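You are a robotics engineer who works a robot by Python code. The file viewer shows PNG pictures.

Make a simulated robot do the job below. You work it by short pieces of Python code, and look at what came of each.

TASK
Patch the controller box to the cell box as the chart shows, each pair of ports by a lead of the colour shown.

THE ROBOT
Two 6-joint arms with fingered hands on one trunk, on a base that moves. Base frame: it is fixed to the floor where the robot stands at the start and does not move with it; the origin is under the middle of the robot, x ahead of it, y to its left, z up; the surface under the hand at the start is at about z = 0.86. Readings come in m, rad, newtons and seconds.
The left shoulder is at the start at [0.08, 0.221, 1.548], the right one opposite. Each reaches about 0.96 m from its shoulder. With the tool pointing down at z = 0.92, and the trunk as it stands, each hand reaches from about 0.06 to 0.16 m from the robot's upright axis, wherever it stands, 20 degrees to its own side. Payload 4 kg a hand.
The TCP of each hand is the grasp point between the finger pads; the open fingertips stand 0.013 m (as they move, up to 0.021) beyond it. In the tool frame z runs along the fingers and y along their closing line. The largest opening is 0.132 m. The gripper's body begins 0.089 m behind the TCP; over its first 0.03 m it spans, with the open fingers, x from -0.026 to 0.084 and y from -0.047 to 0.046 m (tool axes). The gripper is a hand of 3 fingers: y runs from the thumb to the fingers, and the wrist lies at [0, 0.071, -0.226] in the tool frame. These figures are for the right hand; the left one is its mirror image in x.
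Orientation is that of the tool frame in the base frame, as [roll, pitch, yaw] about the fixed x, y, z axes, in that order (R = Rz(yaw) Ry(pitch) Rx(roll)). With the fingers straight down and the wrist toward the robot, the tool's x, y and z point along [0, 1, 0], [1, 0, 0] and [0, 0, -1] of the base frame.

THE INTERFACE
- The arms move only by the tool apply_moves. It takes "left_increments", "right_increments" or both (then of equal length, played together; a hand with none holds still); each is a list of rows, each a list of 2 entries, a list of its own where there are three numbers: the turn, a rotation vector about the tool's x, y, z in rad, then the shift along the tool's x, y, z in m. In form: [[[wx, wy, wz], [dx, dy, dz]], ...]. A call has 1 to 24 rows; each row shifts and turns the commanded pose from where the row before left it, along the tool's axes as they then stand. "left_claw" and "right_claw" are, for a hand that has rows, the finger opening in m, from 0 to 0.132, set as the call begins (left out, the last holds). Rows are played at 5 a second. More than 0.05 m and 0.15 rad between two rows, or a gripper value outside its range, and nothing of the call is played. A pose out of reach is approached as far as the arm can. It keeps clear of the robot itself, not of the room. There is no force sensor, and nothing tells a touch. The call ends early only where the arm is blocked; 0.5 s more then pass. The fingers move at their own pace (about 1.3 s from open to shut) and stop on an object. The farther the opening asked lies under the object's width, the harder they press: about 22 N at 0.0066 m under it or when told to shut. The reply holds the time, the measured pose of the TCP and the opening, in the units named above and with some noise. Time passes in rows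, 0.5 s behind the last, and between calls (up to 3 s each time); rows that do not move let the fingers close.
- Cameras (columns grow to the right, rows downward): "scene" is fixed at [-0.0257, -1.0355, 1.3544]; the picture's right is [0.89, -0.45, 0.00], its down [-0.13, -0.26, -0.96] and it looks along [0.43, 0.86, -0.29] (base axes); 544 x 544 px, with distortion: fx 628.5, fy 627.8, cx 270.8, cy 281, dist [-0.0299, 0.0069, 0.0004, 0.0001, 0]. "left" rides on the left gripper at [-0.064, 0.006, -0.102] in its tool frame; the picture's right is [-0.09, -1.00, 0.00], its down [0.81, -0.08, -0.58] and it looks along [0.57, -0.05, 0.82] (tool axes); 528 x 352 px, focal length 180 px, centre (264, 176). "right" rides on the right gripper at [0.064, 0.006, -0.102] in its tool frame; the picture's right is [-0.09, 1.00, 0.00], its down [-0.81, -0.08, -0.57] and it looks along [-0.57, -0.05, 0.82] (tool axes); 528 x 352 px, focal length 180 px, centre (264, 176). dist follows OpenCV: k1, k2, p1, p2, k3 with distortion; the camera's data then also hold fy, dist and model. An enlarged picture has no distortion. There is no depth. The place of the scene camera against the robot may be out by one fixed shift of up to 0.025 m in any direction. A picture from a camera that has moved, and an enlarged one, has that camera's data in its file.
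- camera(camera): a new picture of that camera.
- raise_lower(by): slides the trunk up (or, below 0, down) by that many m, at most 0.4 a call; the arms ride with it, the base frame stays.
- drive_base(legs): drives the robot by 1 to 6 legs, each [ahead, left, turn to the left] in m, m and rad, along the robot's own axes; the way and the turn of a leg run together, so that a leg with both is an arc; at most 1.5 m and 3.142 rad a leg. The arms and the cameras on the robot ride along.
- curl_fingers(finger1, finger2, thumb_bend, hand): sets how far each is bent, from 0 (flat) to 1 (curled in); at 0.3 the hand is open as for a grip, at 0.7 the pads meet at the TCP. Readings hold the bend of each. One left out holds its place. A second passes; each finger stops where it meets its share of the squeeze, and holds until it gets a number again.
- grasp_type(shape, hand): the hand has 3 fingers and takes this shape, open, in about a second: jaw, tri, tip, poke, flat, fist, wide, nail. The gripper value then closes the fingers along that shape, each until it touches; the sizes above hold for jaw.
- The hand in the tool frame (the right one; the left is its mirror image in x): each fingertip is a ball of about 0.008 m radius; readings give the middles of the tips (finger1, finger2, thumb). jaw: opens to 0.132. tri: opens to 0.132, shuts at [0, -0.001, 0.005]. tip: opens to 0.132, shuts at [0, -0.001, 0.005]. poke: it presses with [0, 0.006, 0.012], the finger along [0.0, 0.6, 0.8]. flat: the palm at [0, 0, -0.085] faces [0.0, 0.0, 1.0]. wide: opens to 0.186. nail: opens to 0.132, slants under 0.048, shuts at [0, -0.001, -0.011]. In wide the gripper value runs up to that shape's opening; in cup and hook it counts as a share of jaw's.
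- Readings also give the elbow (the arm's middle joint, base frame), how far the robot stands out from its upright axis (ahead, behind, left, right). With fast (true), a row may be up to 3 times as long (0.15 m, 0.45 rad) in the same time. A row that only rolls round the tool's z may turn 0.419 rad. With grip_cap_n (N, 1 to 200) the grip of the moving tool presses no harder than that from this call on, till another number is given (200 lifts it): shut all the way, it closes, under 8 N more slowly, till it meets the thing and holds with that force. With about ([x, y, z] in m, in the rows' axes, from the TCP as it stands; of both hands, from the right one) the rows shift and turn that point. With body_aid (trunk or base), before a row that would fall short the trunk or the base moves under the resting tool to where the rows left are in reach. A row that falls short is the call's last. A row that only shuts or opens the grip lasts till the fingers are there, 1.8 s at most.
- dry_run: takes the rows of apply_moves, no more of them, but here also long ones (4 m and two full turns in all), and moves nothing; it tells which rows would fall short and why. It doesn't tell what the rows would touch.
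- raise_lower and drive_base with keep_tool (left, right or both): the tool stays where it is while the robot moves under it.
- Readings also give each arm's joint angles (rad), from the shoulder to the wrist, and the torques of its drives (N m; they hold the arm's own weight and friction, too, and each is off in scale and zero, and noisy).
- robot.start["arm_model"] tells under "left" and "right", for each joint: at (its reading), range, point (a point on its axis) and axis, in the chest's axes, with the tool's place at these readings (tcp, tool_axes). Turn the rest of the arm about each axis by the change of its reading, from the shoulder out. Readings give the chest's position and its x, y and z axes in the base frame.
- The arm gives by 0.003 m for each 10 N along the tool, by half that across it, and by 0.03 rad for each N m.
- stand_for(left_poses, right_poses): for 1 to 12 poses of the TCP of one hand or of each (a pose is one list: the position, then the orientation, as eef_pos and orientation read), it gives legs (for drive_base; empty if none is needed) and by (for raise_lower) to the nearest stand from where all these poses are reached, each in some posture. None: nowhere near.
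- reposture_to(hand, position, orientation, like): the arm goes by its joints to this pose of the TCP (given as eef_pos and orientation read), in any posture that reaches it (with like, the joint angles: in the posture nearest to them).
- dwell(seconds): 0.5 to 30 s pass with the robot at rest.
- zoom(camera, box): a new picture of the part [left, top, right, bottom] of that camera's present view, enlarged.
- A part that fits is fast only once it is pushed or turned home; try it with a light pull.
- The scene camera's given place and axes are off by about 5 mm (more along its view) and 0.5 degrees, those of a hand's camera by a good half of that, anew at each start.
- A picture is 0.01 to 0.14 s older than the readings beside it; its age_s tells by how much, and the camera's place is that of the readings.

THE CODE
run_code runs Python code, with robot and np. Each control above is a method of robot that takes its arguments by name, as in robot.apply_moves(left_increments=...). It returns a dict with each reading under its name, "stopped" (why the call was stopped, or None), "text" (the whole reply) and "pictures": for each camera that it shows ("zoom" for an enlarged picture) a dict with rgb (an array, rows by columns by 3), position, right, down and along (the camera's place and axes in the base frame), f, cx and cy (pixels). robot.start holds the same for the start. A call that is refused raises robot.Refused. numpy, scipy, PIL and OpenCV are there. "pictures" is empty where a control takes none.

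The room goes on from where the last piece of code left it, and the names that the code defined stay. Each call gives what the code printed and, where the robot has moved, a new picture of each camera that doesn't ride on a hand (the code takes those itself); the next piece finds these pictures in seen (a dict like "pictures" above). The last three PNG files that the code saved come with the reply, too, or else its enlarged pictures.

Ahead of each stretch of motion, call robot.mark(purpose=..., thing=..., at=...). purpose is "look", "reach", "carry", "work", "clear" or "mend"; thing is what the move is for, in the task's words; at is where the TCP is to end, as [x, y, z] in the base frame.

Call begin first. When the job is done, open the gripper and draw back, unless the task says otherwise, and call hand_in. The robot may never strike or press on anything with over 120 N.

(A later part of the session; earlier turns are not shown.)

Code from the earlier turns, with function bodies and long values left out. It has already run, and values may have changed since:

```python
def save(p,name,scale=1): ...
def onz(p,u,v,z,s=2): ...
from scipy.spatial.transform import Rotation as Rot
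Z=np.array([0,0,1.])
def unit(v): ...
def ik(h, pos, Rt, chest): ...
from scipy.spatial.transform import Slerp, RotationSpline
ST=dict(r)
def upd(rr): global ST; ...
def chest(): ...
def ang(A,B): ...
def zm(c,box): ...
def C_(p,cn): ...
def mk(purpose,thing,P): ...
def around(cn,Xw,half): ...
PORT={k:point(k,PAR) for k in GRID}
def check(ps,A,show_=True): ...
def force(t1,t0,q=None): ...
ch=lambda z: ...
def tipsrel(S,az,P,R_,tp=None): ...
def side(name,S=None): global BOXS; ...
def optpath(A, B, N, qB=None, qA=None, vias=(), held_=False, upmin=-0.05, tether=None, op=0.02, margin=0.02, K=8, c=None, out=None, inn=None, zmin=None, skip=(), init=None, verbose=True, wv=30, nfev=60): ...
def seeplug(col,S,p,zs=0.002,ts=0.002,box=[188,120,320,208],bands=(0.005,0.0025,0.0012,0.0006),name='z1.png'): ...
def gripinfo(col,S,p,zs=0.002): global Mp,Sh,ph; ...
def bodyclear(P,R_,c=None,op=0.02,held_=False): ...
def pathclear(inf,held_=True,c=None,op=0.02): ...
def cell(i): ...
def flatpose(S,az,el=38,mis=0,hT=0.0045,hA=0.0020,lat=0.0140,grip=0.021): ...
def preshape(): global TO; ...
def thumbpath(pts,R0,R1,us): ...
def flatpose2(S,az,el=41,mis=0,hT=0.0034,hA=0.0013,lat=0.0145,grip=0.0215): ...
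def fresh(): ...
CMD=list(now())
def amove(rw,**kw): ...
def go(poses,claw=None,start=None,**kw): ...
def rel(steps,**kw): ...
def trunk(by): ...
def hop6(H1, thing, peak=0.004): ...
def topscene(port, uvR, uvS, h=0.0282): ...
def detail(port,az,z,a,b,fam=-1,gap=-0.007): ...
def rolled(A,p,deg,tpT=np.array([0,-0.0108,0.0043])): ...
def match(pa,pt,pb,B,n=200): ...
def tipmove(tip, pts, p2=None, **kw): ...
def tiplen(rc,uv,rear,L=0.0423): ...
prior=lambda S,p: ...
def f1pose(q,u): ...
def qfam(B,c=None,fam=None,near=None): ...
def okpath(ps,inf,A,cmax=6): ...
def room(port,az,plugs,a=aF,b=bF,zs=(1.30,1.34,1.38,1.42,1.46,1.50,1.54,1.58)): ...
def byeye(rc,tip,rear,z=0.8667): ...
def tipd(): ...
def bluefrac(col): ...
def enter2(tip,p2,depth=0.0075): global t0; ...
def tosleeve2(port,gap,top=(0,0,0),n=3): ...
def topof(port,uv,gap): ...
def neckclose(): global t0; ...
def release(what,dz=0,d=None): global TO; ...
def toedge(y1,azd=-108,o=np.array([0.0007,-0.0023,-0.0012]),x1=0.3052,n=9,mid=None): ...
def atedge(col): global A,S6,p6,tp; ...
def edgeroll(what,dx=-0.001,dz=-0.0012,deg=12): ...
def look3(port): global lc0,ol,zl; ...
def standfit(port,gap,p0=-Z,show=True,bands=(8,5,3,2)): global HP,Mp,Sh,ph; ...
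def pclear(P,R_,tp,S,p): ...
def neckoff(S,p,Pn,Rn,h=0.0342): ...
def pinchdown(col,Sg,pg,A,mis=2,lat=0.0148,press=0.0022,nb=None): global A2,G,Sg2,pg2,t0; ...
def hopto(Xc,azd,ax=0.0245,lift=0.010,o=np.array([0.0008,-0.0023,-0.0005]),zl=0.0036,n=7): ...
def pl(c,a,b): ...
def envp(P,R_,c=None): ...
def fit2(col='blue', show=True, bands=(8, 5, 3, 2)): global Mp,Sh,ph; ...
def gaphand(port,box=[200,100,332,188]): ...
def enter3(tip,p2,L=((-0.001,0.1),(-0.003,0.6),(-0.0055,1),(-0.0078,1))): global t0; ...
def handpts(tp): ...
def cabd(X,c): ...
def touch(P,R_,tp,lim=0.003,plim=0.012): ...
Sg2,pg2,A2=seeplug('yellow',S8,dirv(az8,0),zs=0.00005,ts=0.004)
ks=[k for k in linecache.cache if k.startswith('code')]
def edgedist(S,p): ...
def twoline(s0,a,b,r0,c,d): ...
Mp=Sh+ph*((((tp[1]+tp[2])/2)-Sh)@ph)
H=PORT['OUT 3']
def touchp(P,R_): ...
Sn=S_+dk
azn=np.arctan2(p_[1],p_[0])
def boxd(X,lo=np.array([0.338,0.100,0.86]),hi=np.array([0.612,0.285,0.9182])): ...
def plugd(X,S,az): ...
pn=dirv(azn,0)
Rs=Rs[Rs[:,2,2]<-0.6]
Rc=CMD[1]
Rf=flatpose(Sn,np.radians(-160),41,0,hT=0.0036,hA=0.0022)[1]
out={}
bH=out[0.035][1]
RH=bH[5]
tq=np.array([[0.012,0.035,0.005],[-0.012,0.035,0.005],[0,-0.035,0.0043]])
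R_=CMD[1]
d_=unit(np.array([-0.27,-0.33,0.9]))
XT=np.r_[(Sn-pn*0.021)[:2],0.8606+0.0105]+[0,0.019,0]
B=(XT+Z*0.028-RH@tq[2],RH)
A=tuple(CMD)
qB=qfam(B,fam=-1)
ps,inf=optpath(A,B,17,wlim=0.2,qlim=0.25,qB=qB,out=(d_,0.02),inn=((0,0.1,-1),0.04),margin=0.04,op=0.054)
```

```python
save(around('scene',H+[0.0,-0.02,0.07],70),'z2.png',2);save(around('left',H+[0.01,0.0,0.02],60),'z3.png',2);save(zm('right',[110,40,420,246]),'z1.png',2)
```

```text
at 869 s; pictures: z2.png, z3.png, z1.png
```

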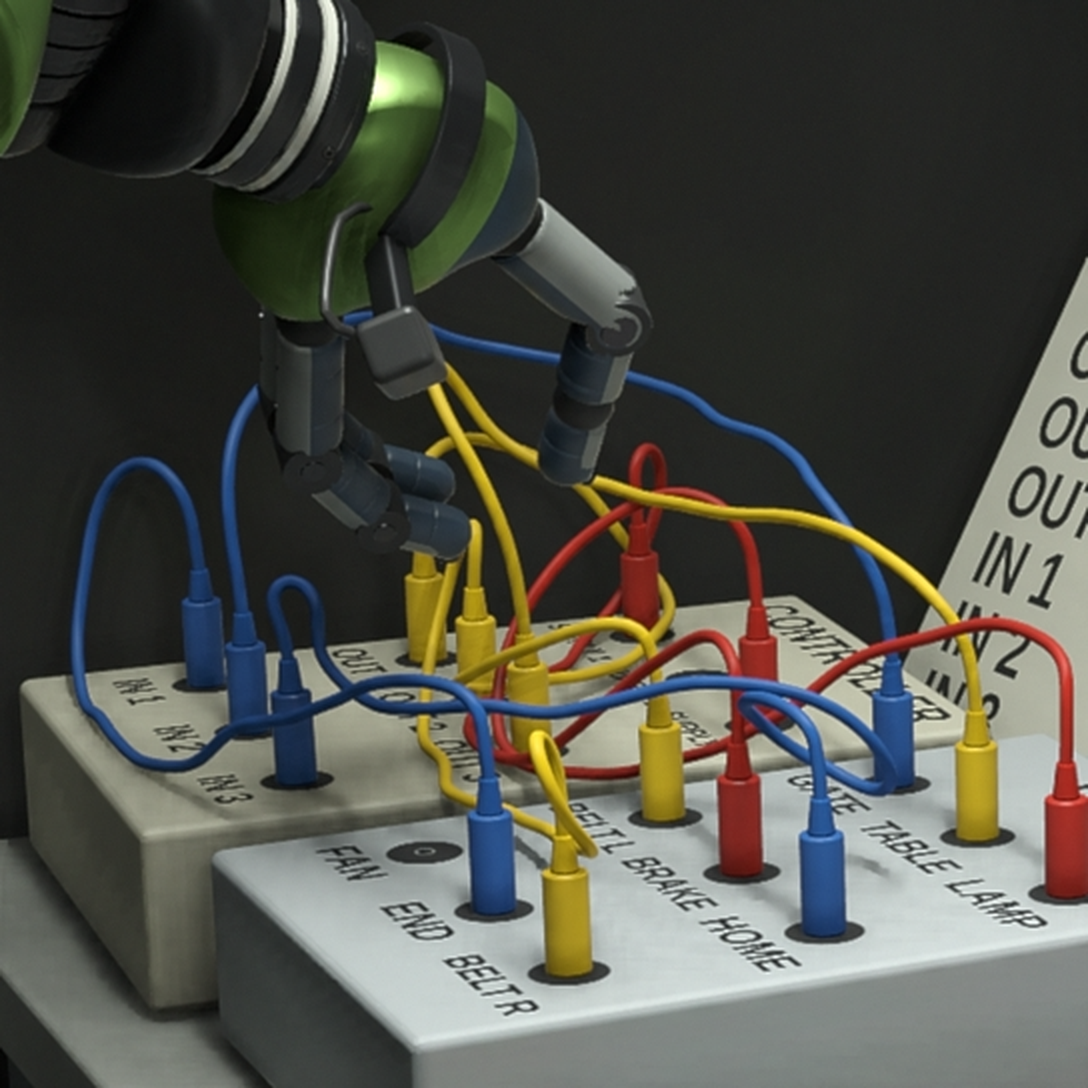

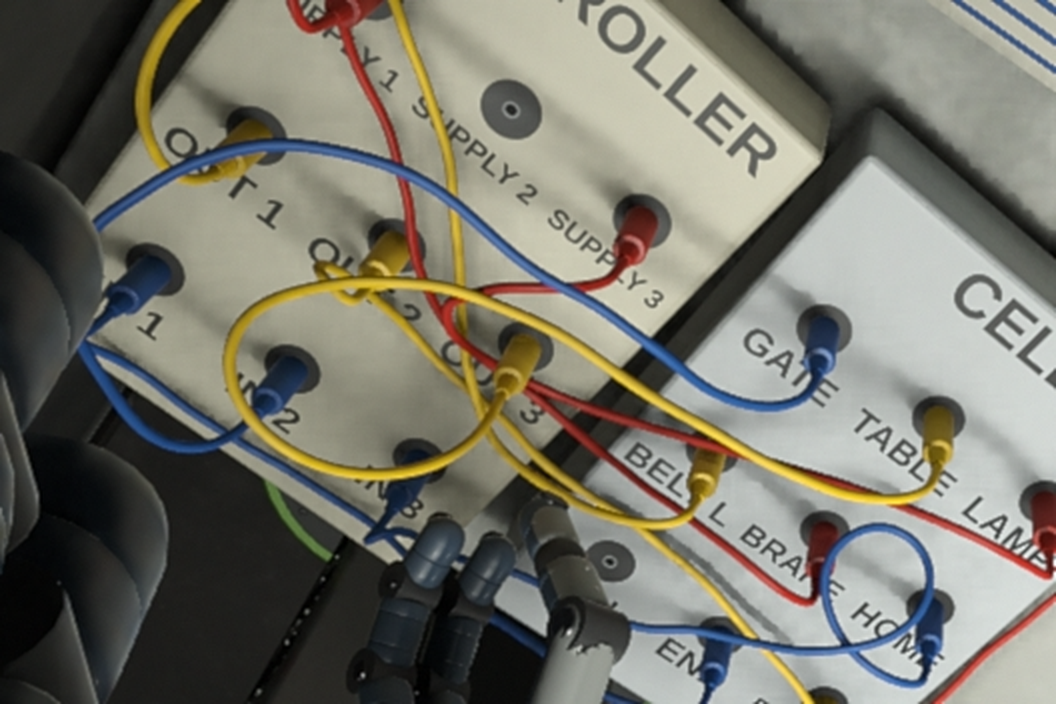

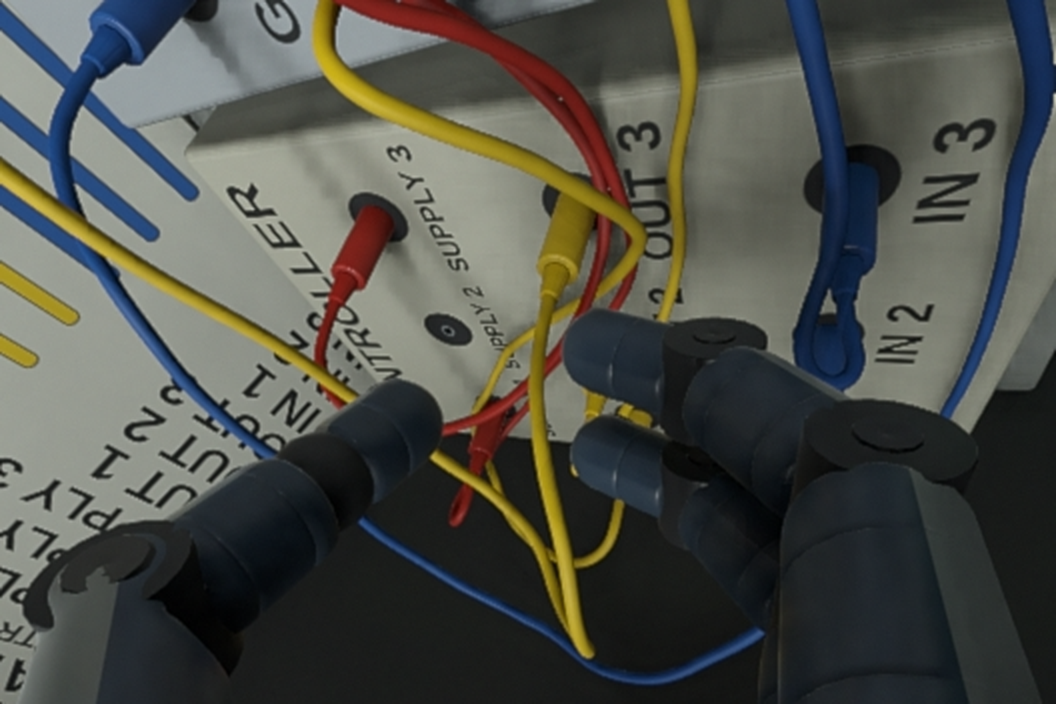

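```python
ps,inf=optpath(A,B,13,wlim=0.138,qlim=0.25,qB=qB,out=((-0.2,-0.6,0.7),0.015),inn=((0,0.12,-1),0.04),margin=0.04,op=0.054);print(np.round([p+R_@tq[2] for p,R_ in ps],3).tolist());pathclear(inf,False,op=0.054)
if okpath(ps,inf,A,10):
    mk('reach','last red lead, first plug (to draw it away from the box)',B[0]-Z*0.028);go(ps,claw=0.054);print(ST['right_fingertips'])
```

```text
{'cost': 0.45, 'pen': {'len': 0.08, 'q': 0.05, 'acc': 0.18, 'qacc': 0.1}, 'clear': {'cell': 0.026, 'plugs': 0.039, 'cables': 0.034}, 'wmax': 0.072, 'vmax': 0.036}
[[0.469, 0.281, 1.032], [0.457, 0.248, 1.042], [0.446, 0.219, 1.047], [0.433, 0.187, 1.05], [0.421, 0.156, 1.048], [0.41, 0.128, 1.04], [0.399, 0.104, 1.028], [0.39, 0.087, 1.012], [0.382, 0.077, 0.991], [0.377, 0.074, 0.966], [0.374, 0.075, 0.942], [0.373, 0.081, 0.916], [0.375, 0.085, 0.899]]
cell [73, 78, 90, 97, 99, 99, 97, 89, 78, 65, 46, 26, 11, 7]
plugs [23, 35, 47, 40, 40, 52, 46, 40, 39, 40, 42, 45, 39, 38]
cables [3, 21, 37, 34, 45, 58, 54, 47, 45, 43, 43, 46, 40, 39]
right 13 rows; far: [] min margin 0.30 max step 0.11 end q [-0.41 -0.4   0.    1.95 -0.12 -0.93 -2.62]
right clear {'table': (0.033, 12, 2), 'back': (0.443, 0, 2), 'left': (0.2, 0, 1), 'cell': (0.008, 12, 1), 'ctrl': (0.083, 0, 0), 'chart': (0.263, 0, 2)}
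every row is in reach
t 872.6 err [-1.2 -4.3 -3.3] to CMD [-1.2 -4.3 -3.3] [-0.    -0.004 -0.   ] cz 1.5381
[[0.0123, 0.0342, 0.0041], [-0.0118, 0.0354, 0.0046], [-0.0001, -0.0368, 0.0037]]
at 873 s; pictures: scene
```

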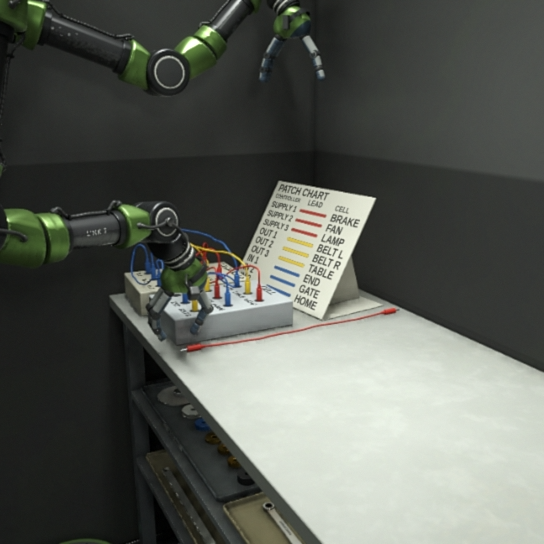

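```python
tp=np.array(ST['right_fingertips']);S8,p8,A=seeplug('red',Sn,pn,zs=0.00005,ts=0.002,box=[120,70,330,210]);print(np.round(A[0]+tp@A[1].T,4).tolist(),(A[0]-CMD[0])*1e3);zA=side('z2.png',Sn+[0.01,0.012,0.02])
save(around('left',PORT['FAN']+[0.02,0.02,0.02],75),'z3.png',2)
```

```text
S [0.3522 0.067  0.8665] az -179.4 tilt 0.4 misfit [0.164] shift [] bleed [0.1]
[[0.3046, 0.0692, 0.9012], [0.3036, 0.093, 0.9052], [0.3755, 0.0819, 0.8972]] [-0.9768 -2.8845 -2.5264]
at 873 s; pictures: z1.png, z2.png, z3.png
```

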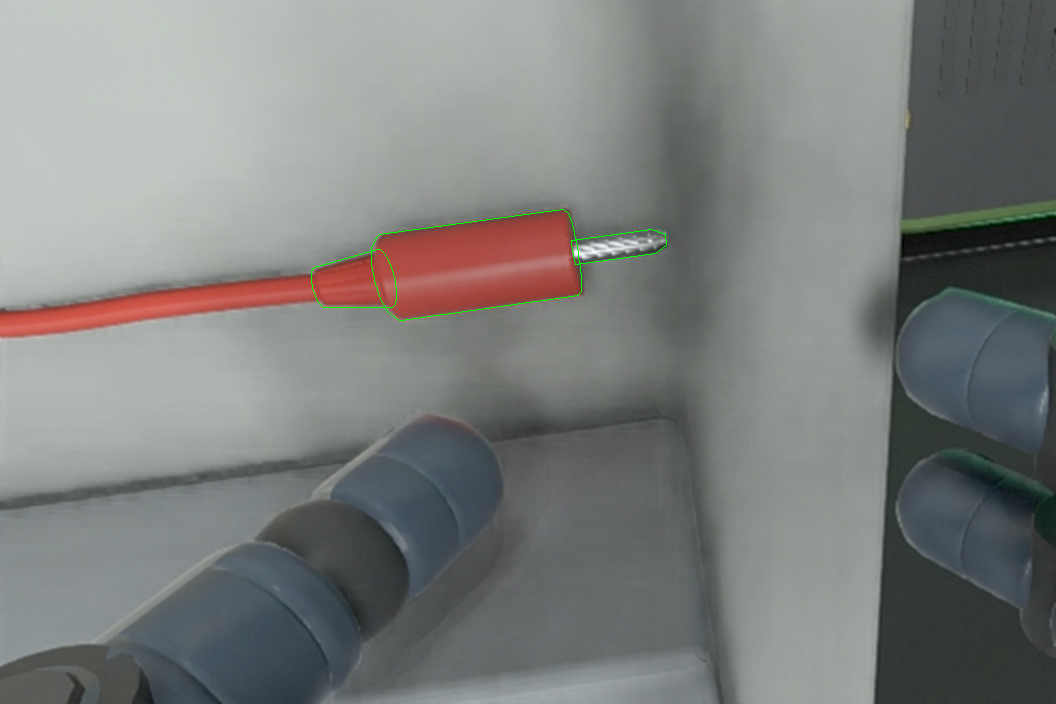

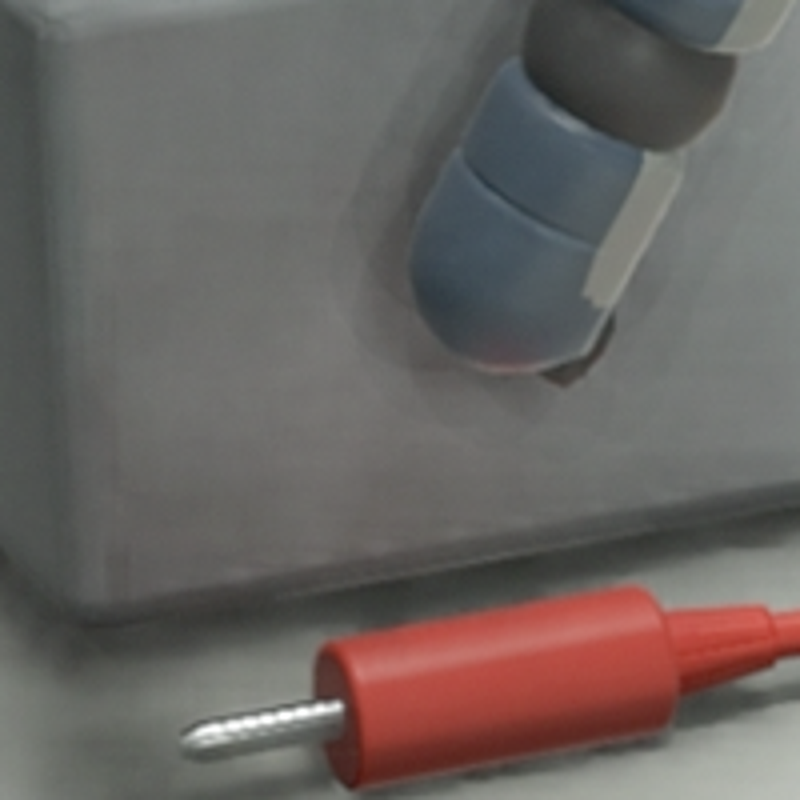

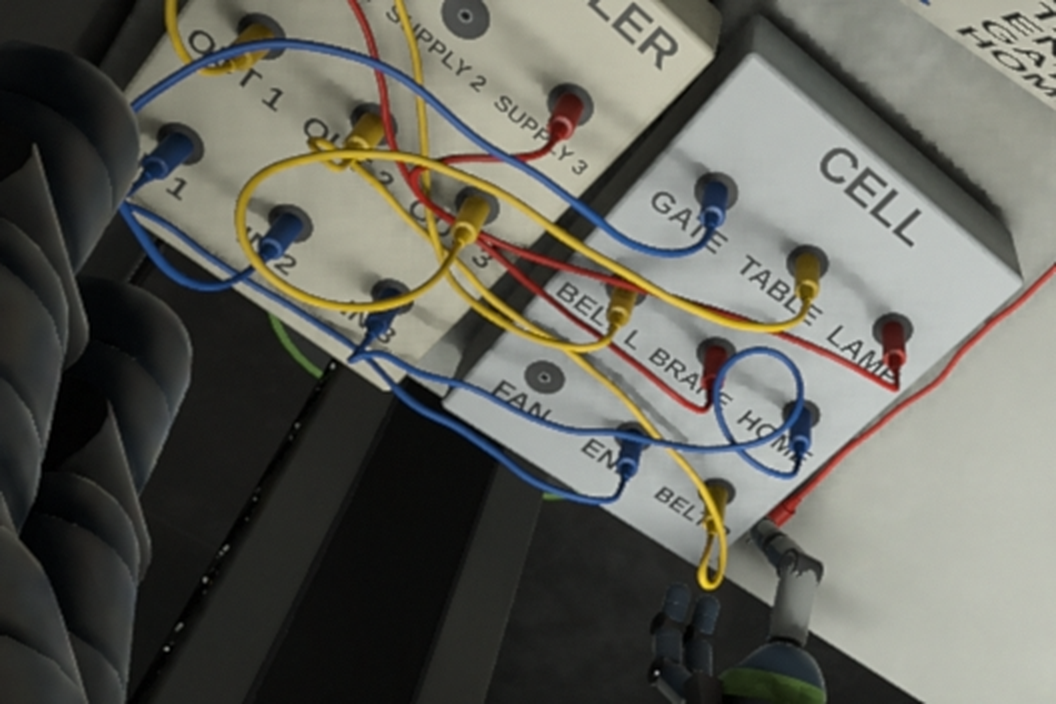

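```python
rc=C_(zm('right',[120,70,330,210]),'right');print(onz(rc,300,468,0.863),onz(rc,660,420,0.863))
T0=A[0]+A[1]@tp[2];zt=0.8606+0.0112;x0=0.3745;pts=[(x0+0.0005,0.0835,T0[2]-0.007),(x0,0.0848,zt+0.007),(x0,0.0845,zt+0.001)]
for dl in(0.004,0.016,0.034,0.054,0.072,0.085,0.090): pts.append((x0+dl**2/0.6,0.083-dl,zt))
pts+=[(pts[-1][0]-0.001,pts[-1][1]+0.003,zt+0.005),(pts[-1][0]-0.001,pts[-1][1]+0.003,zt+0.018)]
ps=[(np.array(X)-A[1]@tp[2],A[1]) for X in pts];print([bodyclear(*ps[i],op=0.054) for i in(2,9)])
mk('work','last red lead, first plug (drawn away from the box)',ps[-3][0]);t0=ST['right_joint torques'];go(ps,start=A);print(ST['right_fingertips'])
```

```text
[0.4085 0.1026 0.863 ] [0.3438 0.1029 0.863 ]
[([-0.41, -0.39, 0.0, 1.86, -0.13, -0.85, -2.6], 0.4, {'table': 5, 'cell': 7, 'plugs': 33, 'cables': 37}), ([-0.0, -0.41, 0.0, 1.87, 0.19, -0.86, 3.14], -0.14, {'table': 4})]
STOPPED None time: 874.9
left_eef_pos: [0.7406, 0.349, 1.3954]
left_orientation: [-3.139, -0.006, -2.498]
left_gripper_width: 0.1318
left_shape: jaw
left_bend: [0.3, 0.3, 0.3]
left_fingertips: [[-0.0117, 0.0736, 0.0055], [0.0117, 0.0742, 0.0055], [-0.0005, -0.0754, 0.0039]]
left_joint angles: [0.026, 1.094, 0.0, 1.283, 0.585, -1.869, 2.51]
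left_joint torques: [0.29, 23.91, -1.13, 6.73, 0.42, 0.52, -0.2]
left_e
t 874.9 err [ -4.8  14.7 -16. ] to CMD [ -5.8  11.8 -18.7] [-0.005 -0.008 -0.01 ] cz 1.5381
[[0.0123, 0.0342, 0.0041], [-0.0118, 0.0354, 0.0046], [-0.0001, -0.0368, 0.0037]]
at 875 s; pictures: scene, 3688_zoom.png
```

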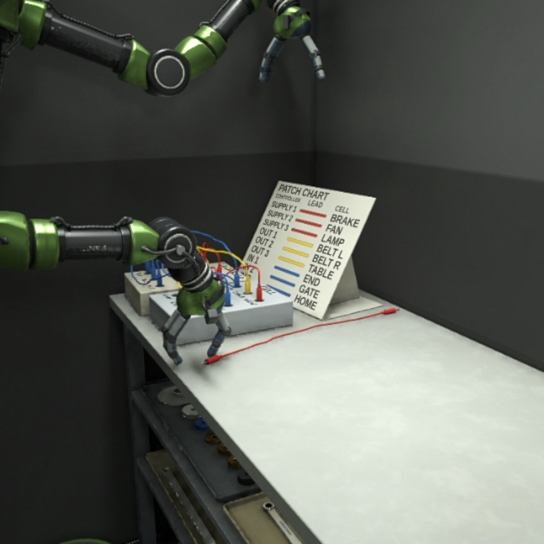

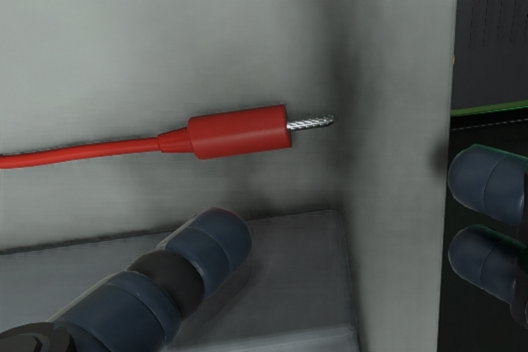

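```python
tp=np.array(ST['right_fingertips']);z_=zm('right',[120,70,330,210]);rc=C_(z_,'right');save(z_,'z1.png',2);save(around('scene',np.array([0.58,0.04,0.88]),150),'z2.png',2)
```

```text
at 875 s; pictures: z1.png, z2.png
```

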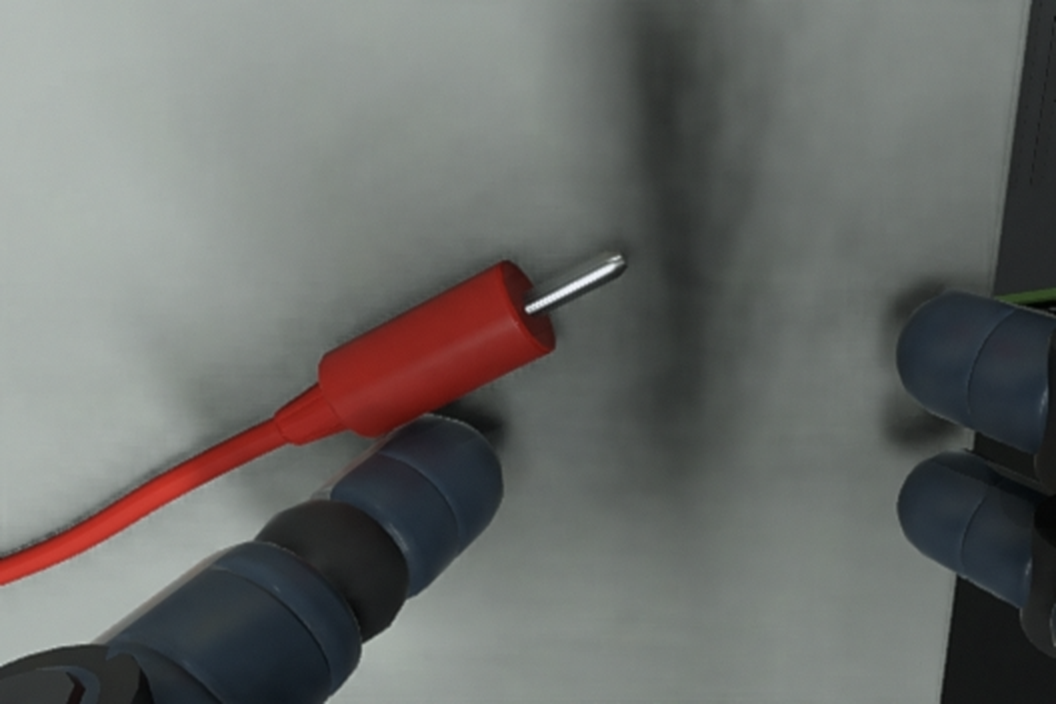

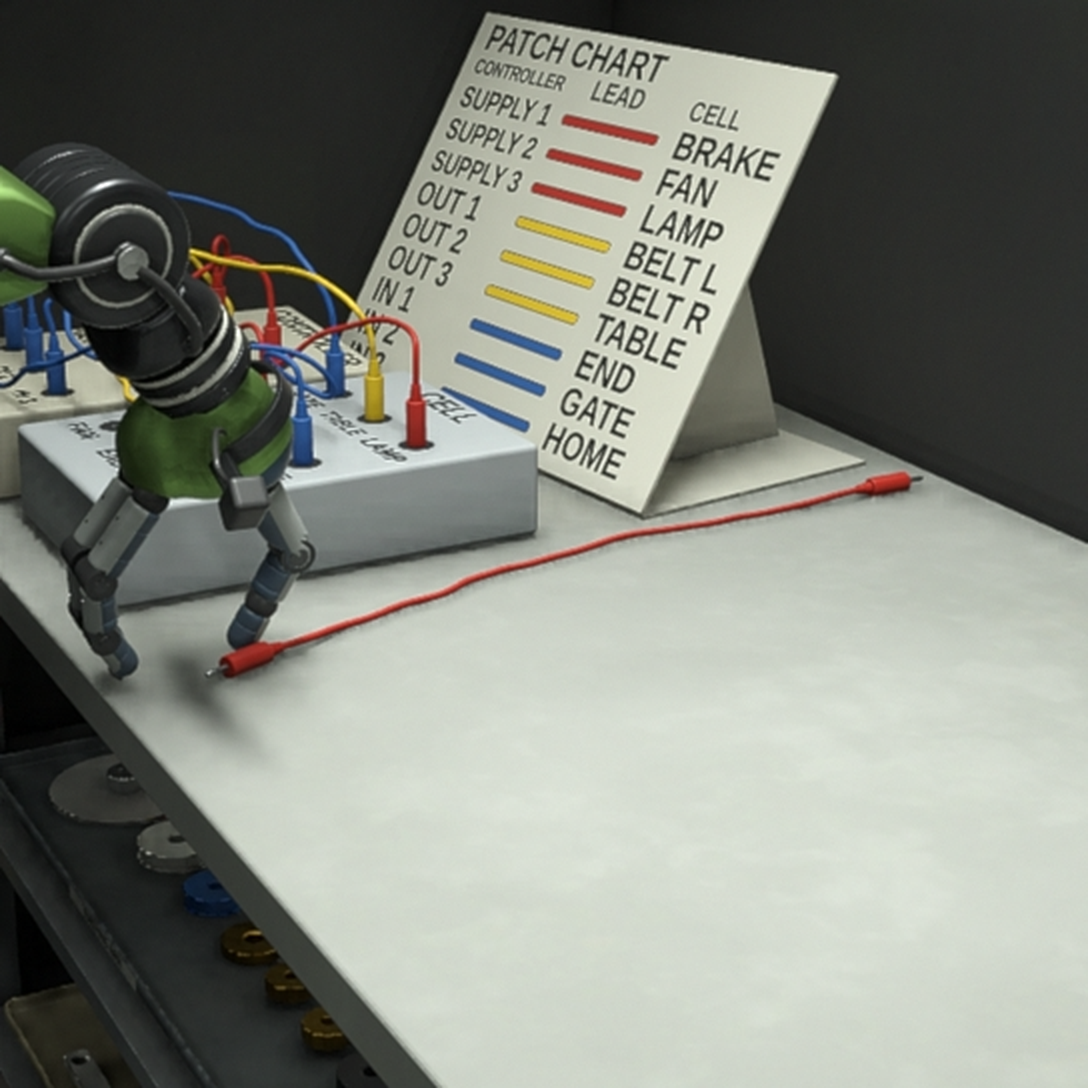

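```python
print(ST['text'][-900:]); print(ST['right_joint angles'])
S_,p_,L=byeye(rc,(626,258),(283,428));S8,p8,A=seeplug('red',S_,p_,zs=0.00005,ts=0.002,box=[120,70,330,210]);az8=np.arctan2(p8[1],p8[0]);print(np.round(A[0]+tp@A[1].T,4).tolist())
for mis in(0,-4,-8): print(mis,bodyclear(*flatpose(S8,az8+np.radians(mis),41,0,hT=0.0036,hA=0.0022,lat=0.0145,grip=0.0215)))
```

```text
.3997]
right_eef_pos: [0.3459, 0.0096, 0.8809]
right_orientation: [3.049, 0.176, -1.589]
right_gripper_width: 0.0536
right_shape: tip
right_bend: [0.54, 0.54, 0.54]
right_fingertips: [[0.0123, 0.0342, 0.0041], [-0.0118, 0.0354, 0.0046], [-0.0001, -0.0368, 0.0037]]
right_joint angles: [-0.099, -0.429, 0.0, 1.895, 0.101, -0.845, -3.011]
right_joint torques: [1.11, 0.47, -1.27, 7.76, 0.0, 0.6, 0.13]
right_elbow: [-0.0405, -0.063, 1.1819]
right hand out of reach, approached as far as the arm can: row 9 (row 9: joint 6 at its end (1 is at the shoulder); short by 0.016 m and 0.017 rad)
right joints allow a turn about the tool's z of: [1.92, 0.0]
trunk travel left (down, up): [-0.792, 0.048]
robot x, y, heading: [-0.001, 0.1717, 0.005]
stands out: [0.814, 0.29, 0.295, 0.299]
chest position: [0.0035, 0.1682, 1.5381]
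chest axes: [[1.0, 0.0012, -0.0024], [-0.0012, 1.0, 0.0], [0.0024, 0.0001, 1.0]]
[-0.099, -0.429, 0.0, 1.895, 0.101, -0.845, -3.011]
S [ 0.3642 -0.0102  0.8666] az -159.8 tilt 0.6 misfit [0.134] shift [] bleed [0.1]
[[0.3125, -0.0008, 0.8762], [0.3117, 0.023, 0.8801], [0.3834, 0.0112, 0.8724]]
0 ([-0.37, 0.27, 0.0, 0.99, -0.66, -1.71, -2.27], 0.3, {'table': 0, 'cell': 34, 'plugs': 11, 'cables': 26})
-4 ([-0.34, 0.28, 0.0, 0.97, -0.64, -1.73, -2.23], 0.28, {'table': 0, 'cell': 37, 'plugs': 17, 'cables': 28})
-8 ([-0.32, 0.29, 0.0, 0.95, -0.62, -1.75, -2.2], 0.26, {'table': 0, 'plugs': 19, 'cables': 31})
at 875 s; pictures: z1.png
```

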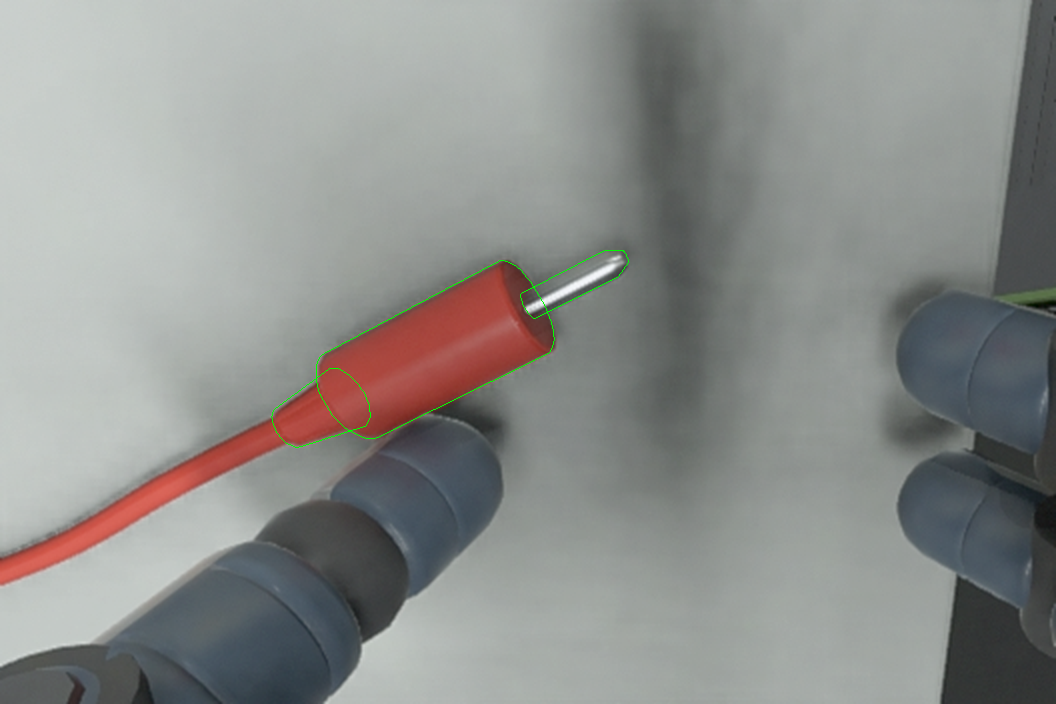

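```python
print(robot.dry_run(right_increments=[[[0,0,0],[0,0,0]]])['text'][:500])
for d_ in(0.002,0.005,0.01): print(d_,robot.dry_run(right_increments=[[[0,0,0],(A[1].T@np.array([0,-d_,0])).tolist()]])['text'][:200])
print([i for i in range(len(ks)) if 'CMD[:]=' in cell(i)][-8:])
```

```text
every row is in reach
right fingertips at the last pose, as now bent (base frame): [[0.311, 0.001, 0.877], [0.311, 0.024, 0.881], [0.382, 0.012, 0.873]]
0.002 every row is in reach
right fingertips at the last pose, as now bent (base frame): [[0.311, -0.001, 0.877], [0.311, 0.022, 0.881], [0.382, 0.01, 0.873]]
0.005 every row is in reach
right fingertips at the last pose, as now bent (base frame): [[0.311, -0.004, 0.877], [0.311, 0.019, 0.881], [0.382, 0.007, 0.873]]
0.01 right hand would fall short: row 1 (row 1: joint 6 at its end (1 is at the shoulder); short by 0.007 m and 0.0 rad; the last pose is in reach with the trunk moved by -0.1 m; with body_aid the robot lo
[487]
at 875 s; pictures: scene
```

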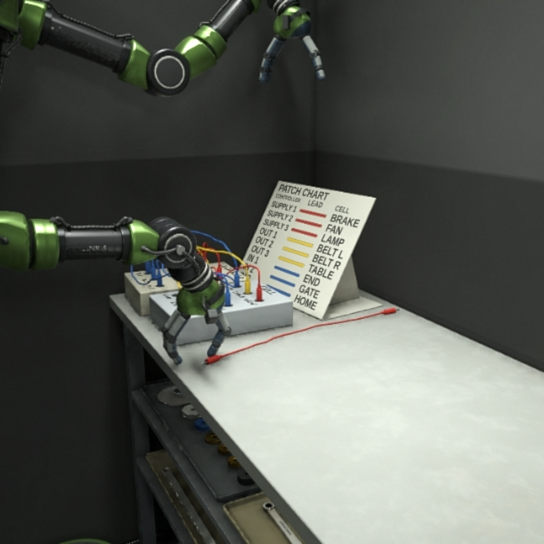

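```python
CMD[:]=[A[0].copy(),A[1].copy()];TO=np.array([[0.012,0.021,0.005],[-0.012,0.021,0.0055],[0,-0.0107,0.0043]])
G=flatpose(S8,az8,41,0,hT=0.0036,hA=0.0022,lat=0.0145,grip=0.0215);B=(G[0]+Z*0.017,G[1]);print(np.degrees(ang(A[1],B[1])))
sl=Slerp([0,1],Rot.from_matrix([A[1],B[1]]));us=[0.03,0.12,0.24,0.37,0.5,0.63,0.76,0.88,0.96,1];ps=[]
for i,u in enumerate(us):
    R_=sl(u).as_matrix();P=A[0]+(B[0]-A[0])*max(0,(u-0.1)/0.9);P[2]=A[0][2]+[0.006,0.014,0.019,0.020,0.020,0.019,0.017,0.015,0.013,0][i];
    if i==9: P=B[0]
    ps.append((P,R_))
tj=np.array([[0.012,0.021,0.005],[-0.012,0.021,0.005],[0,-0.021,0.0043]]);L,Lr,nm=handpts(tj)
print(A[0],B[0],[(int((plugd(P+L@R_.T,S8,az8)-Lr).min()*1e3),int(((P+L@R_.T)[:,2]-Lr-0.8606).min()*1e3)) for P,R_ in ps],max(ang(a[1],b[1]) for a,b in zip([A]+ps,ps)));print([bodyclear(*q)[2] for q in ps[::3]]);ok=check(ps,A)
```

```text
66.51858373071764
[0.3471 0.0105 0.8793] [ 0.3861 -0.0075  0.8935] [(7, 9), (10, 16), (10, 19), (8, 19), (7, 19), (7, 18), (8, 16), (10, 14), (12, 13), (14, 14)] 0.15092587898239243
[{'table': 11}, {'table': 22}, {'table': 18}, {'table': 16, 'plugs': 24}]
right 10 rows; far: [] min margin 0.06 max step 0.17 end q [-0.37  0.24  0.    1.08 -0.66 -1.76 -2.31]
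right clear {'table': (0.011, 0, 2), 'back': (0.352, 9, 10), 'left': (0.346, 9, 10), 'cell': (0.047, 9, 7), 'ctrl': (0.178, 9, 10), 'chart': (0.197, 9, 6)}
every row is in reach
at 875 s; pictures: scene
```

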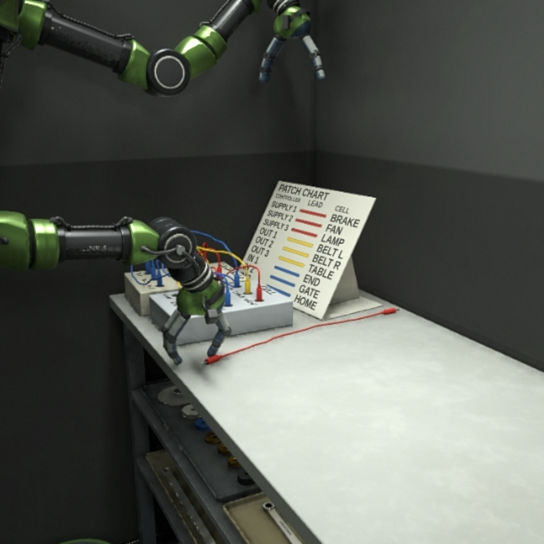

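```python
us=[0.03,0.11,0.22,0.34,0.46,0.58,0.70,0.82,0.92,0.98,1];ps=[]
for i,u in enumerate(us):
    R_=sl(u).as_matrix();P=A[0]+(B[0]-A[0])*max(0,(u-0.1)/0.9);P[2]=A[0][2]+[0.006,0.014,0.019,0.020,0.020,0.020,0.019,0.0175,0.016,0.015,0][i]
    ps.append((B[0] if i==10 else P,R_))
mk('reach','last red lead, first plug',G[0]);go(ps,claw=0.024);preshape()
```

```text
t 877.5 err [0.4 0.7 0.1] to CMD [0.4 0.7 0.1] [-0.002  0.006 -0.003] cz 1.5387
[[0.0117, 0.0213, 0.0054], [-0.0116, 0.021, 0.005], [-0.0002, -0.0116, 0.004]]
at 878 s; pictures: scene
```

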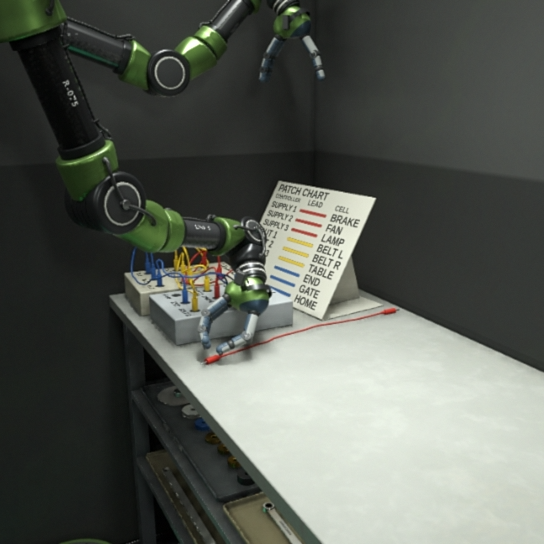

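```python
Sg,pg,A=seeplug('red',S8,p8,zs=0.00005,ts=0.002,box=[188,110,332,206]);print(tipsrel(Sg,np.arctan2(pg[1],pg[0]),*A).tolist(),(A[0]-CMD[0])*1e3)
```

```text
S [ 0.3636 -0.009   0.8666] az -159.8 tilt 0.6 misfit [0.087] shift [] bleed [-0.1]
[[4.8, -7.2, 38.1], [18.3, -17.6, 22.2], [23.5, 16.5, 20.3]] [ 0.6693  0.6378 -0.0701]
at 878 s; pictures: z1.png
```

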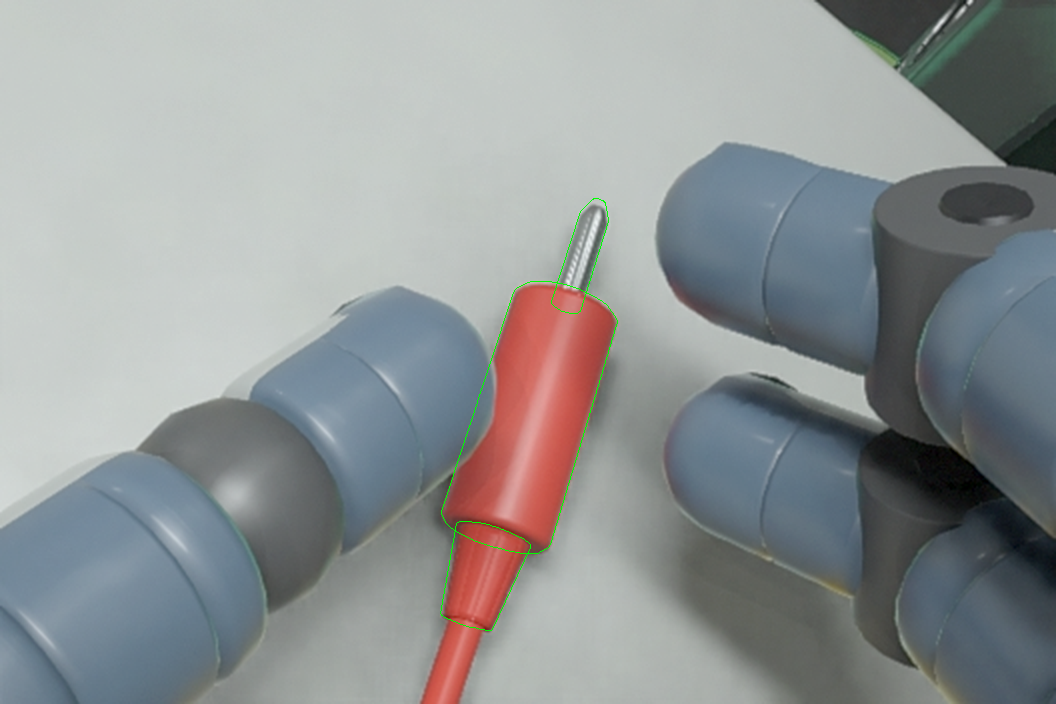

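```python
tr=pinchdown('red',Sg,pg,A,mis=0,lat=0.0146,press=0.0012)
```

```text
t 879.6 err [0.2 0.2 1.1] to CMD [0.8 0.9 1. ] [-0.007  0.004  0.004] cz 1.5387
[ 0.4511  0.0529 -1.4736] [[0.0117, 0.0213, 0.0054], [-0.0116, 0.021, 0.005], [-0.0002, -0.0116, 0.004]]
S [ 0.3625 -0.0083  0.8667] az -159.6 tilt 0.6 misfit [0.123] shift [] bleed [0.5]
[[4.3, -6.9, 21.9], [17.7, -17.3, 6.0], [23.2, 16.7, 4.4]] [-0.0059  0.0015  0.9498]
at 880 s; pictures: scene, z1.png
```

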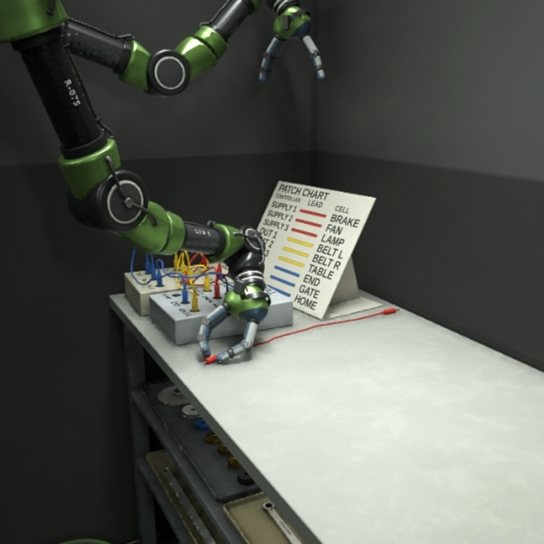

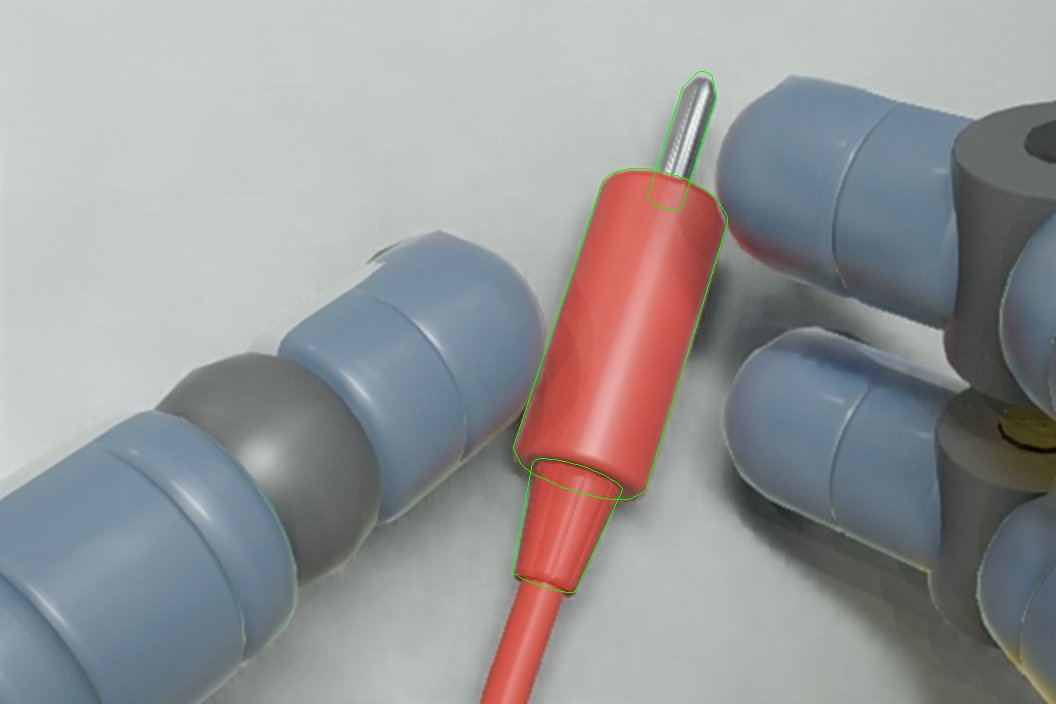

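```python
left_=np.cross(Z,pg2);rel([-left_*0.0014-Z*0.0003,-Z*0.0014]);print(force(ST['right_joint torques'],t0))
r=upd(robot.curl_fingers(finger2=0.73,hand='right'));print(r['right_bend'],r['right_fingertips'],tipd())
```

```text
t 880.6 None moved [-0.2578  1.7365 -2.62  ] asked [-0.4891  1.3117 -1.7   ] to CMD [0.8 1.1 1.2] [[0.0117, 0.0213, 0.0054], [-0.0116, 0.021, 0.005], [-0.0002, -0.0116, 0.004]] [0.62, 0.62, 0.68]
[-0.1478  0.788  -6.5387]
[0.62, 0.68, 0.7] [[0.0117, 0.0213, 0.0054], [-0.0127, 0.0113, 0.0046], [-0.0001, -0.0096, 0.0053]] 24.41434004842236
at 882 s; pictures: scene, 3709_zoom.png, 3711_zoom.png, 3712_zoom.png
```

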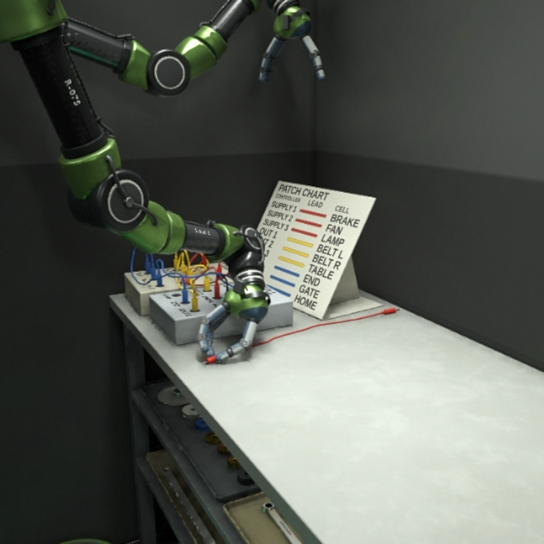

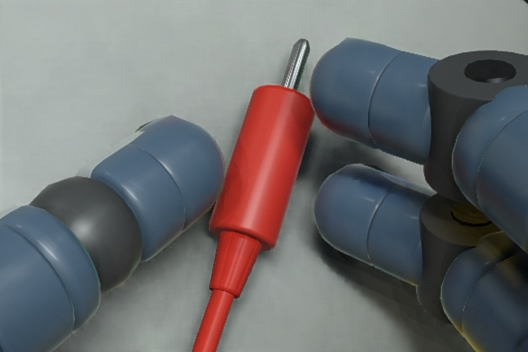

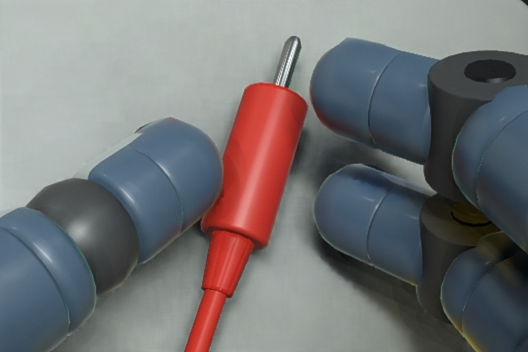

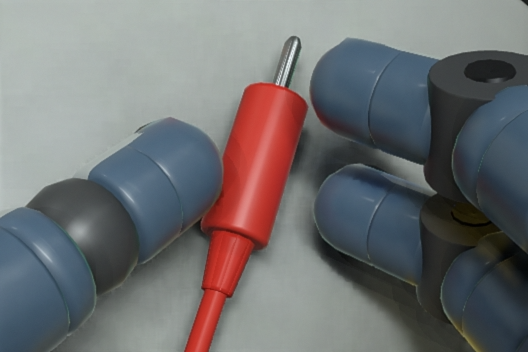

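```python
Sg3,pg3,A3=gripinfo('red',Sg2,pg2,zs=0.00005);tp=np.array(ST['right_fingertips']);print(tipsrel(Sg3,np.arctan2(pg3[1],pg3[0]),*A3,tp=tp).tolist(),force(ST['right_joint torques'],t0),(A3[0]-CMD[0])*1e3);zA=side('z2.png',Sg3+[0.012,0.008,0.004])
```

```text
S [ 0.3656 -0.0086  0.8666] az -161.5 tilt 0.7 misfit [0.105] shift [] bleed [-0.4]
tips [[0.0117, 0.0213, 0.0054], [-0.0127, 0.0113, 0.0046], [-0.0001, -0.0096, 0.0053]] d,grip,angle [ 2.3 21.4 42. ] axial A-T -0.3 tip distance 24.4
[[3.6, -9.3, 20.6], [21.3, -12.2, 1.2], [21.6, 12.1, 3.0]] [-1.6358  1.1995 -9.2409] [3.0309 1.0357 2.4616]
at 882 s; pictures: z1.png, z2.png
```

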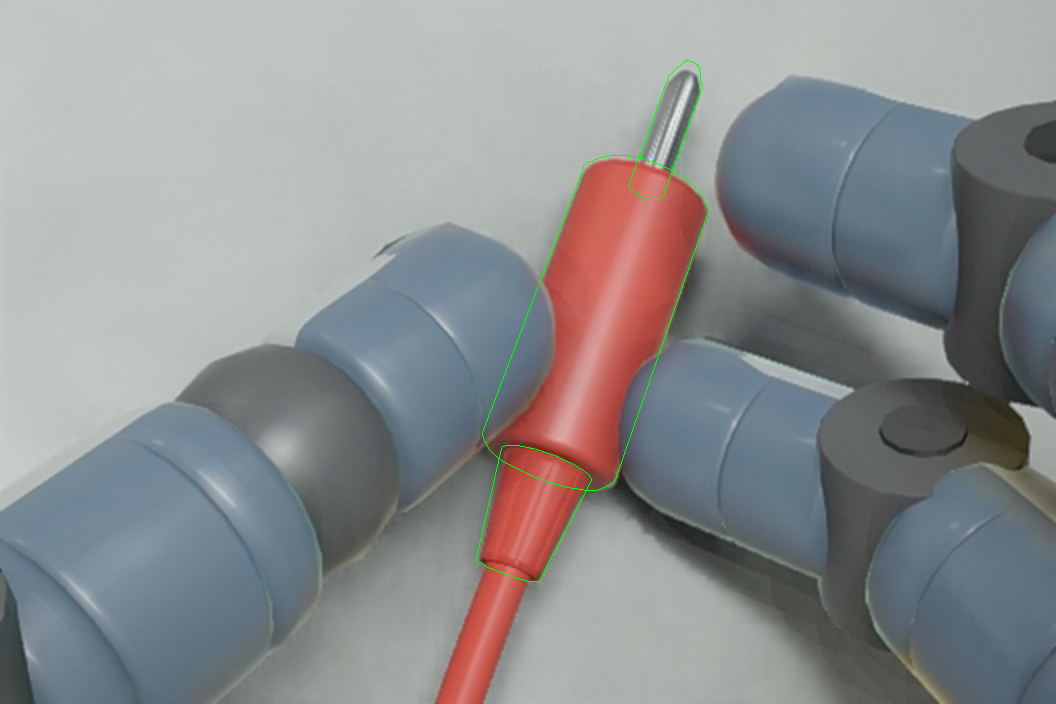

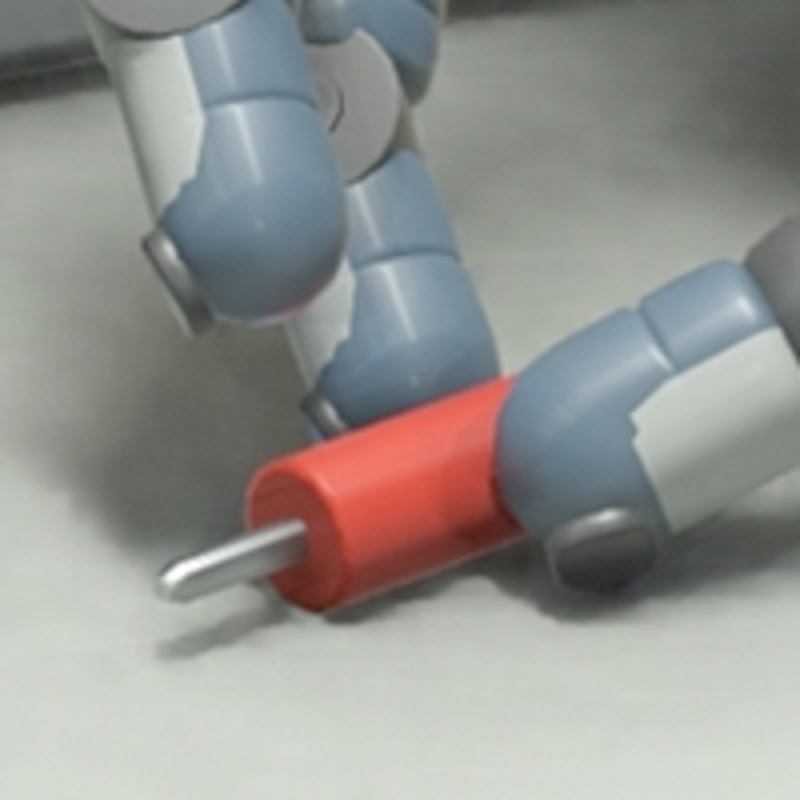

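```python
ps=toedge(-0.135,azd=-133,o=np.array([0.0005,0.0,0.0]),x1=0.3052,n=11);print(np.round([p+R_@Mp for p,R_ in ps],4).tolist(),CMD[0]+CMD[1]@Mp,[round((p+R_@tp[2])[2],4) for p,R_ in ps[::3]]);print([bodyclear(*q)[1:] for q in ps[::3]])
if check(ps,tuple(CMD)):
    mk('carry','last red lead, first plug (to the table edge for a deeper grip)',ps[-1][0]);go(ps);print(ST['right_fingertips'],tipd())
```

```text
lift 3.3 ([-0.26, -0.23, 0.0, 1.55, -0.81, -1.35, -2.75], 0.26, {'table': 0}) ([-0.38, -0.25, 0.0, 1.5, -1.01, -1.37, -2.51], 0.5, {'table': -1}) 0.05774770569379788
[[0.3819, -0.01, 0.8669], [0.3793, -0.0197, 0.8681], [0.3749, -0.0316, 0.8681], [0.3686, -0.0452, 0.8681], [0.3606, -0.06, 0.8681], [0.3512, -0.0751, 0.8681], [0.3409, -0.0901, 0.8681], [0.3304, -0.1041, 0.8681], [0.3205, -0.1165, 0.8681], [0.3117, -0.127, 0.8681], [0.3047, -0.135, 0.8674], [0.3047, -0.135, 0.8664]] [ 0.3829 -0.0027  0.8639] [np.float64(0.87), np.float64(0.8713), np.float64(0.8713), np.float64(0.8713)]
[(0.31, {'table': 0, 'cell': 38, 'plugs': 10, 'cables': 25}), (0.38, {'table': 1, 'plugs': 18, 'cables': 35}), (0.4, {'table': 1, 'plugs': 37}), (0.28, {'table': 1})]
right 12 rows; far: [] min margin 0.25 max step 0.07 end q [-0.26 -0.23  0.    1.55 -0.81 -1.35 -2.75]
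right clear {'table': (-0.0, 11, 2), 'back': (0.359, 0, 10), 'left': (0.348, 0, 10), 'cell': (0.039, 0, 7), 'ctrl': (0.17, 0, 10), 'chart': (0.194, 0, 6)}
every row is in reach
t 885.0 err [-0.6  1.   2.3] to CMD [-0.6  1.   2.3] [0.001 0.002 0.006] cz 1.539
[[0.0117, 0.0213, 0.0054], [-0.0114, 0.0087, 0.0043], [0.0003, -0.0119, 0.0048]] 23.695991222145572
at 885 s; pictures: scene
```

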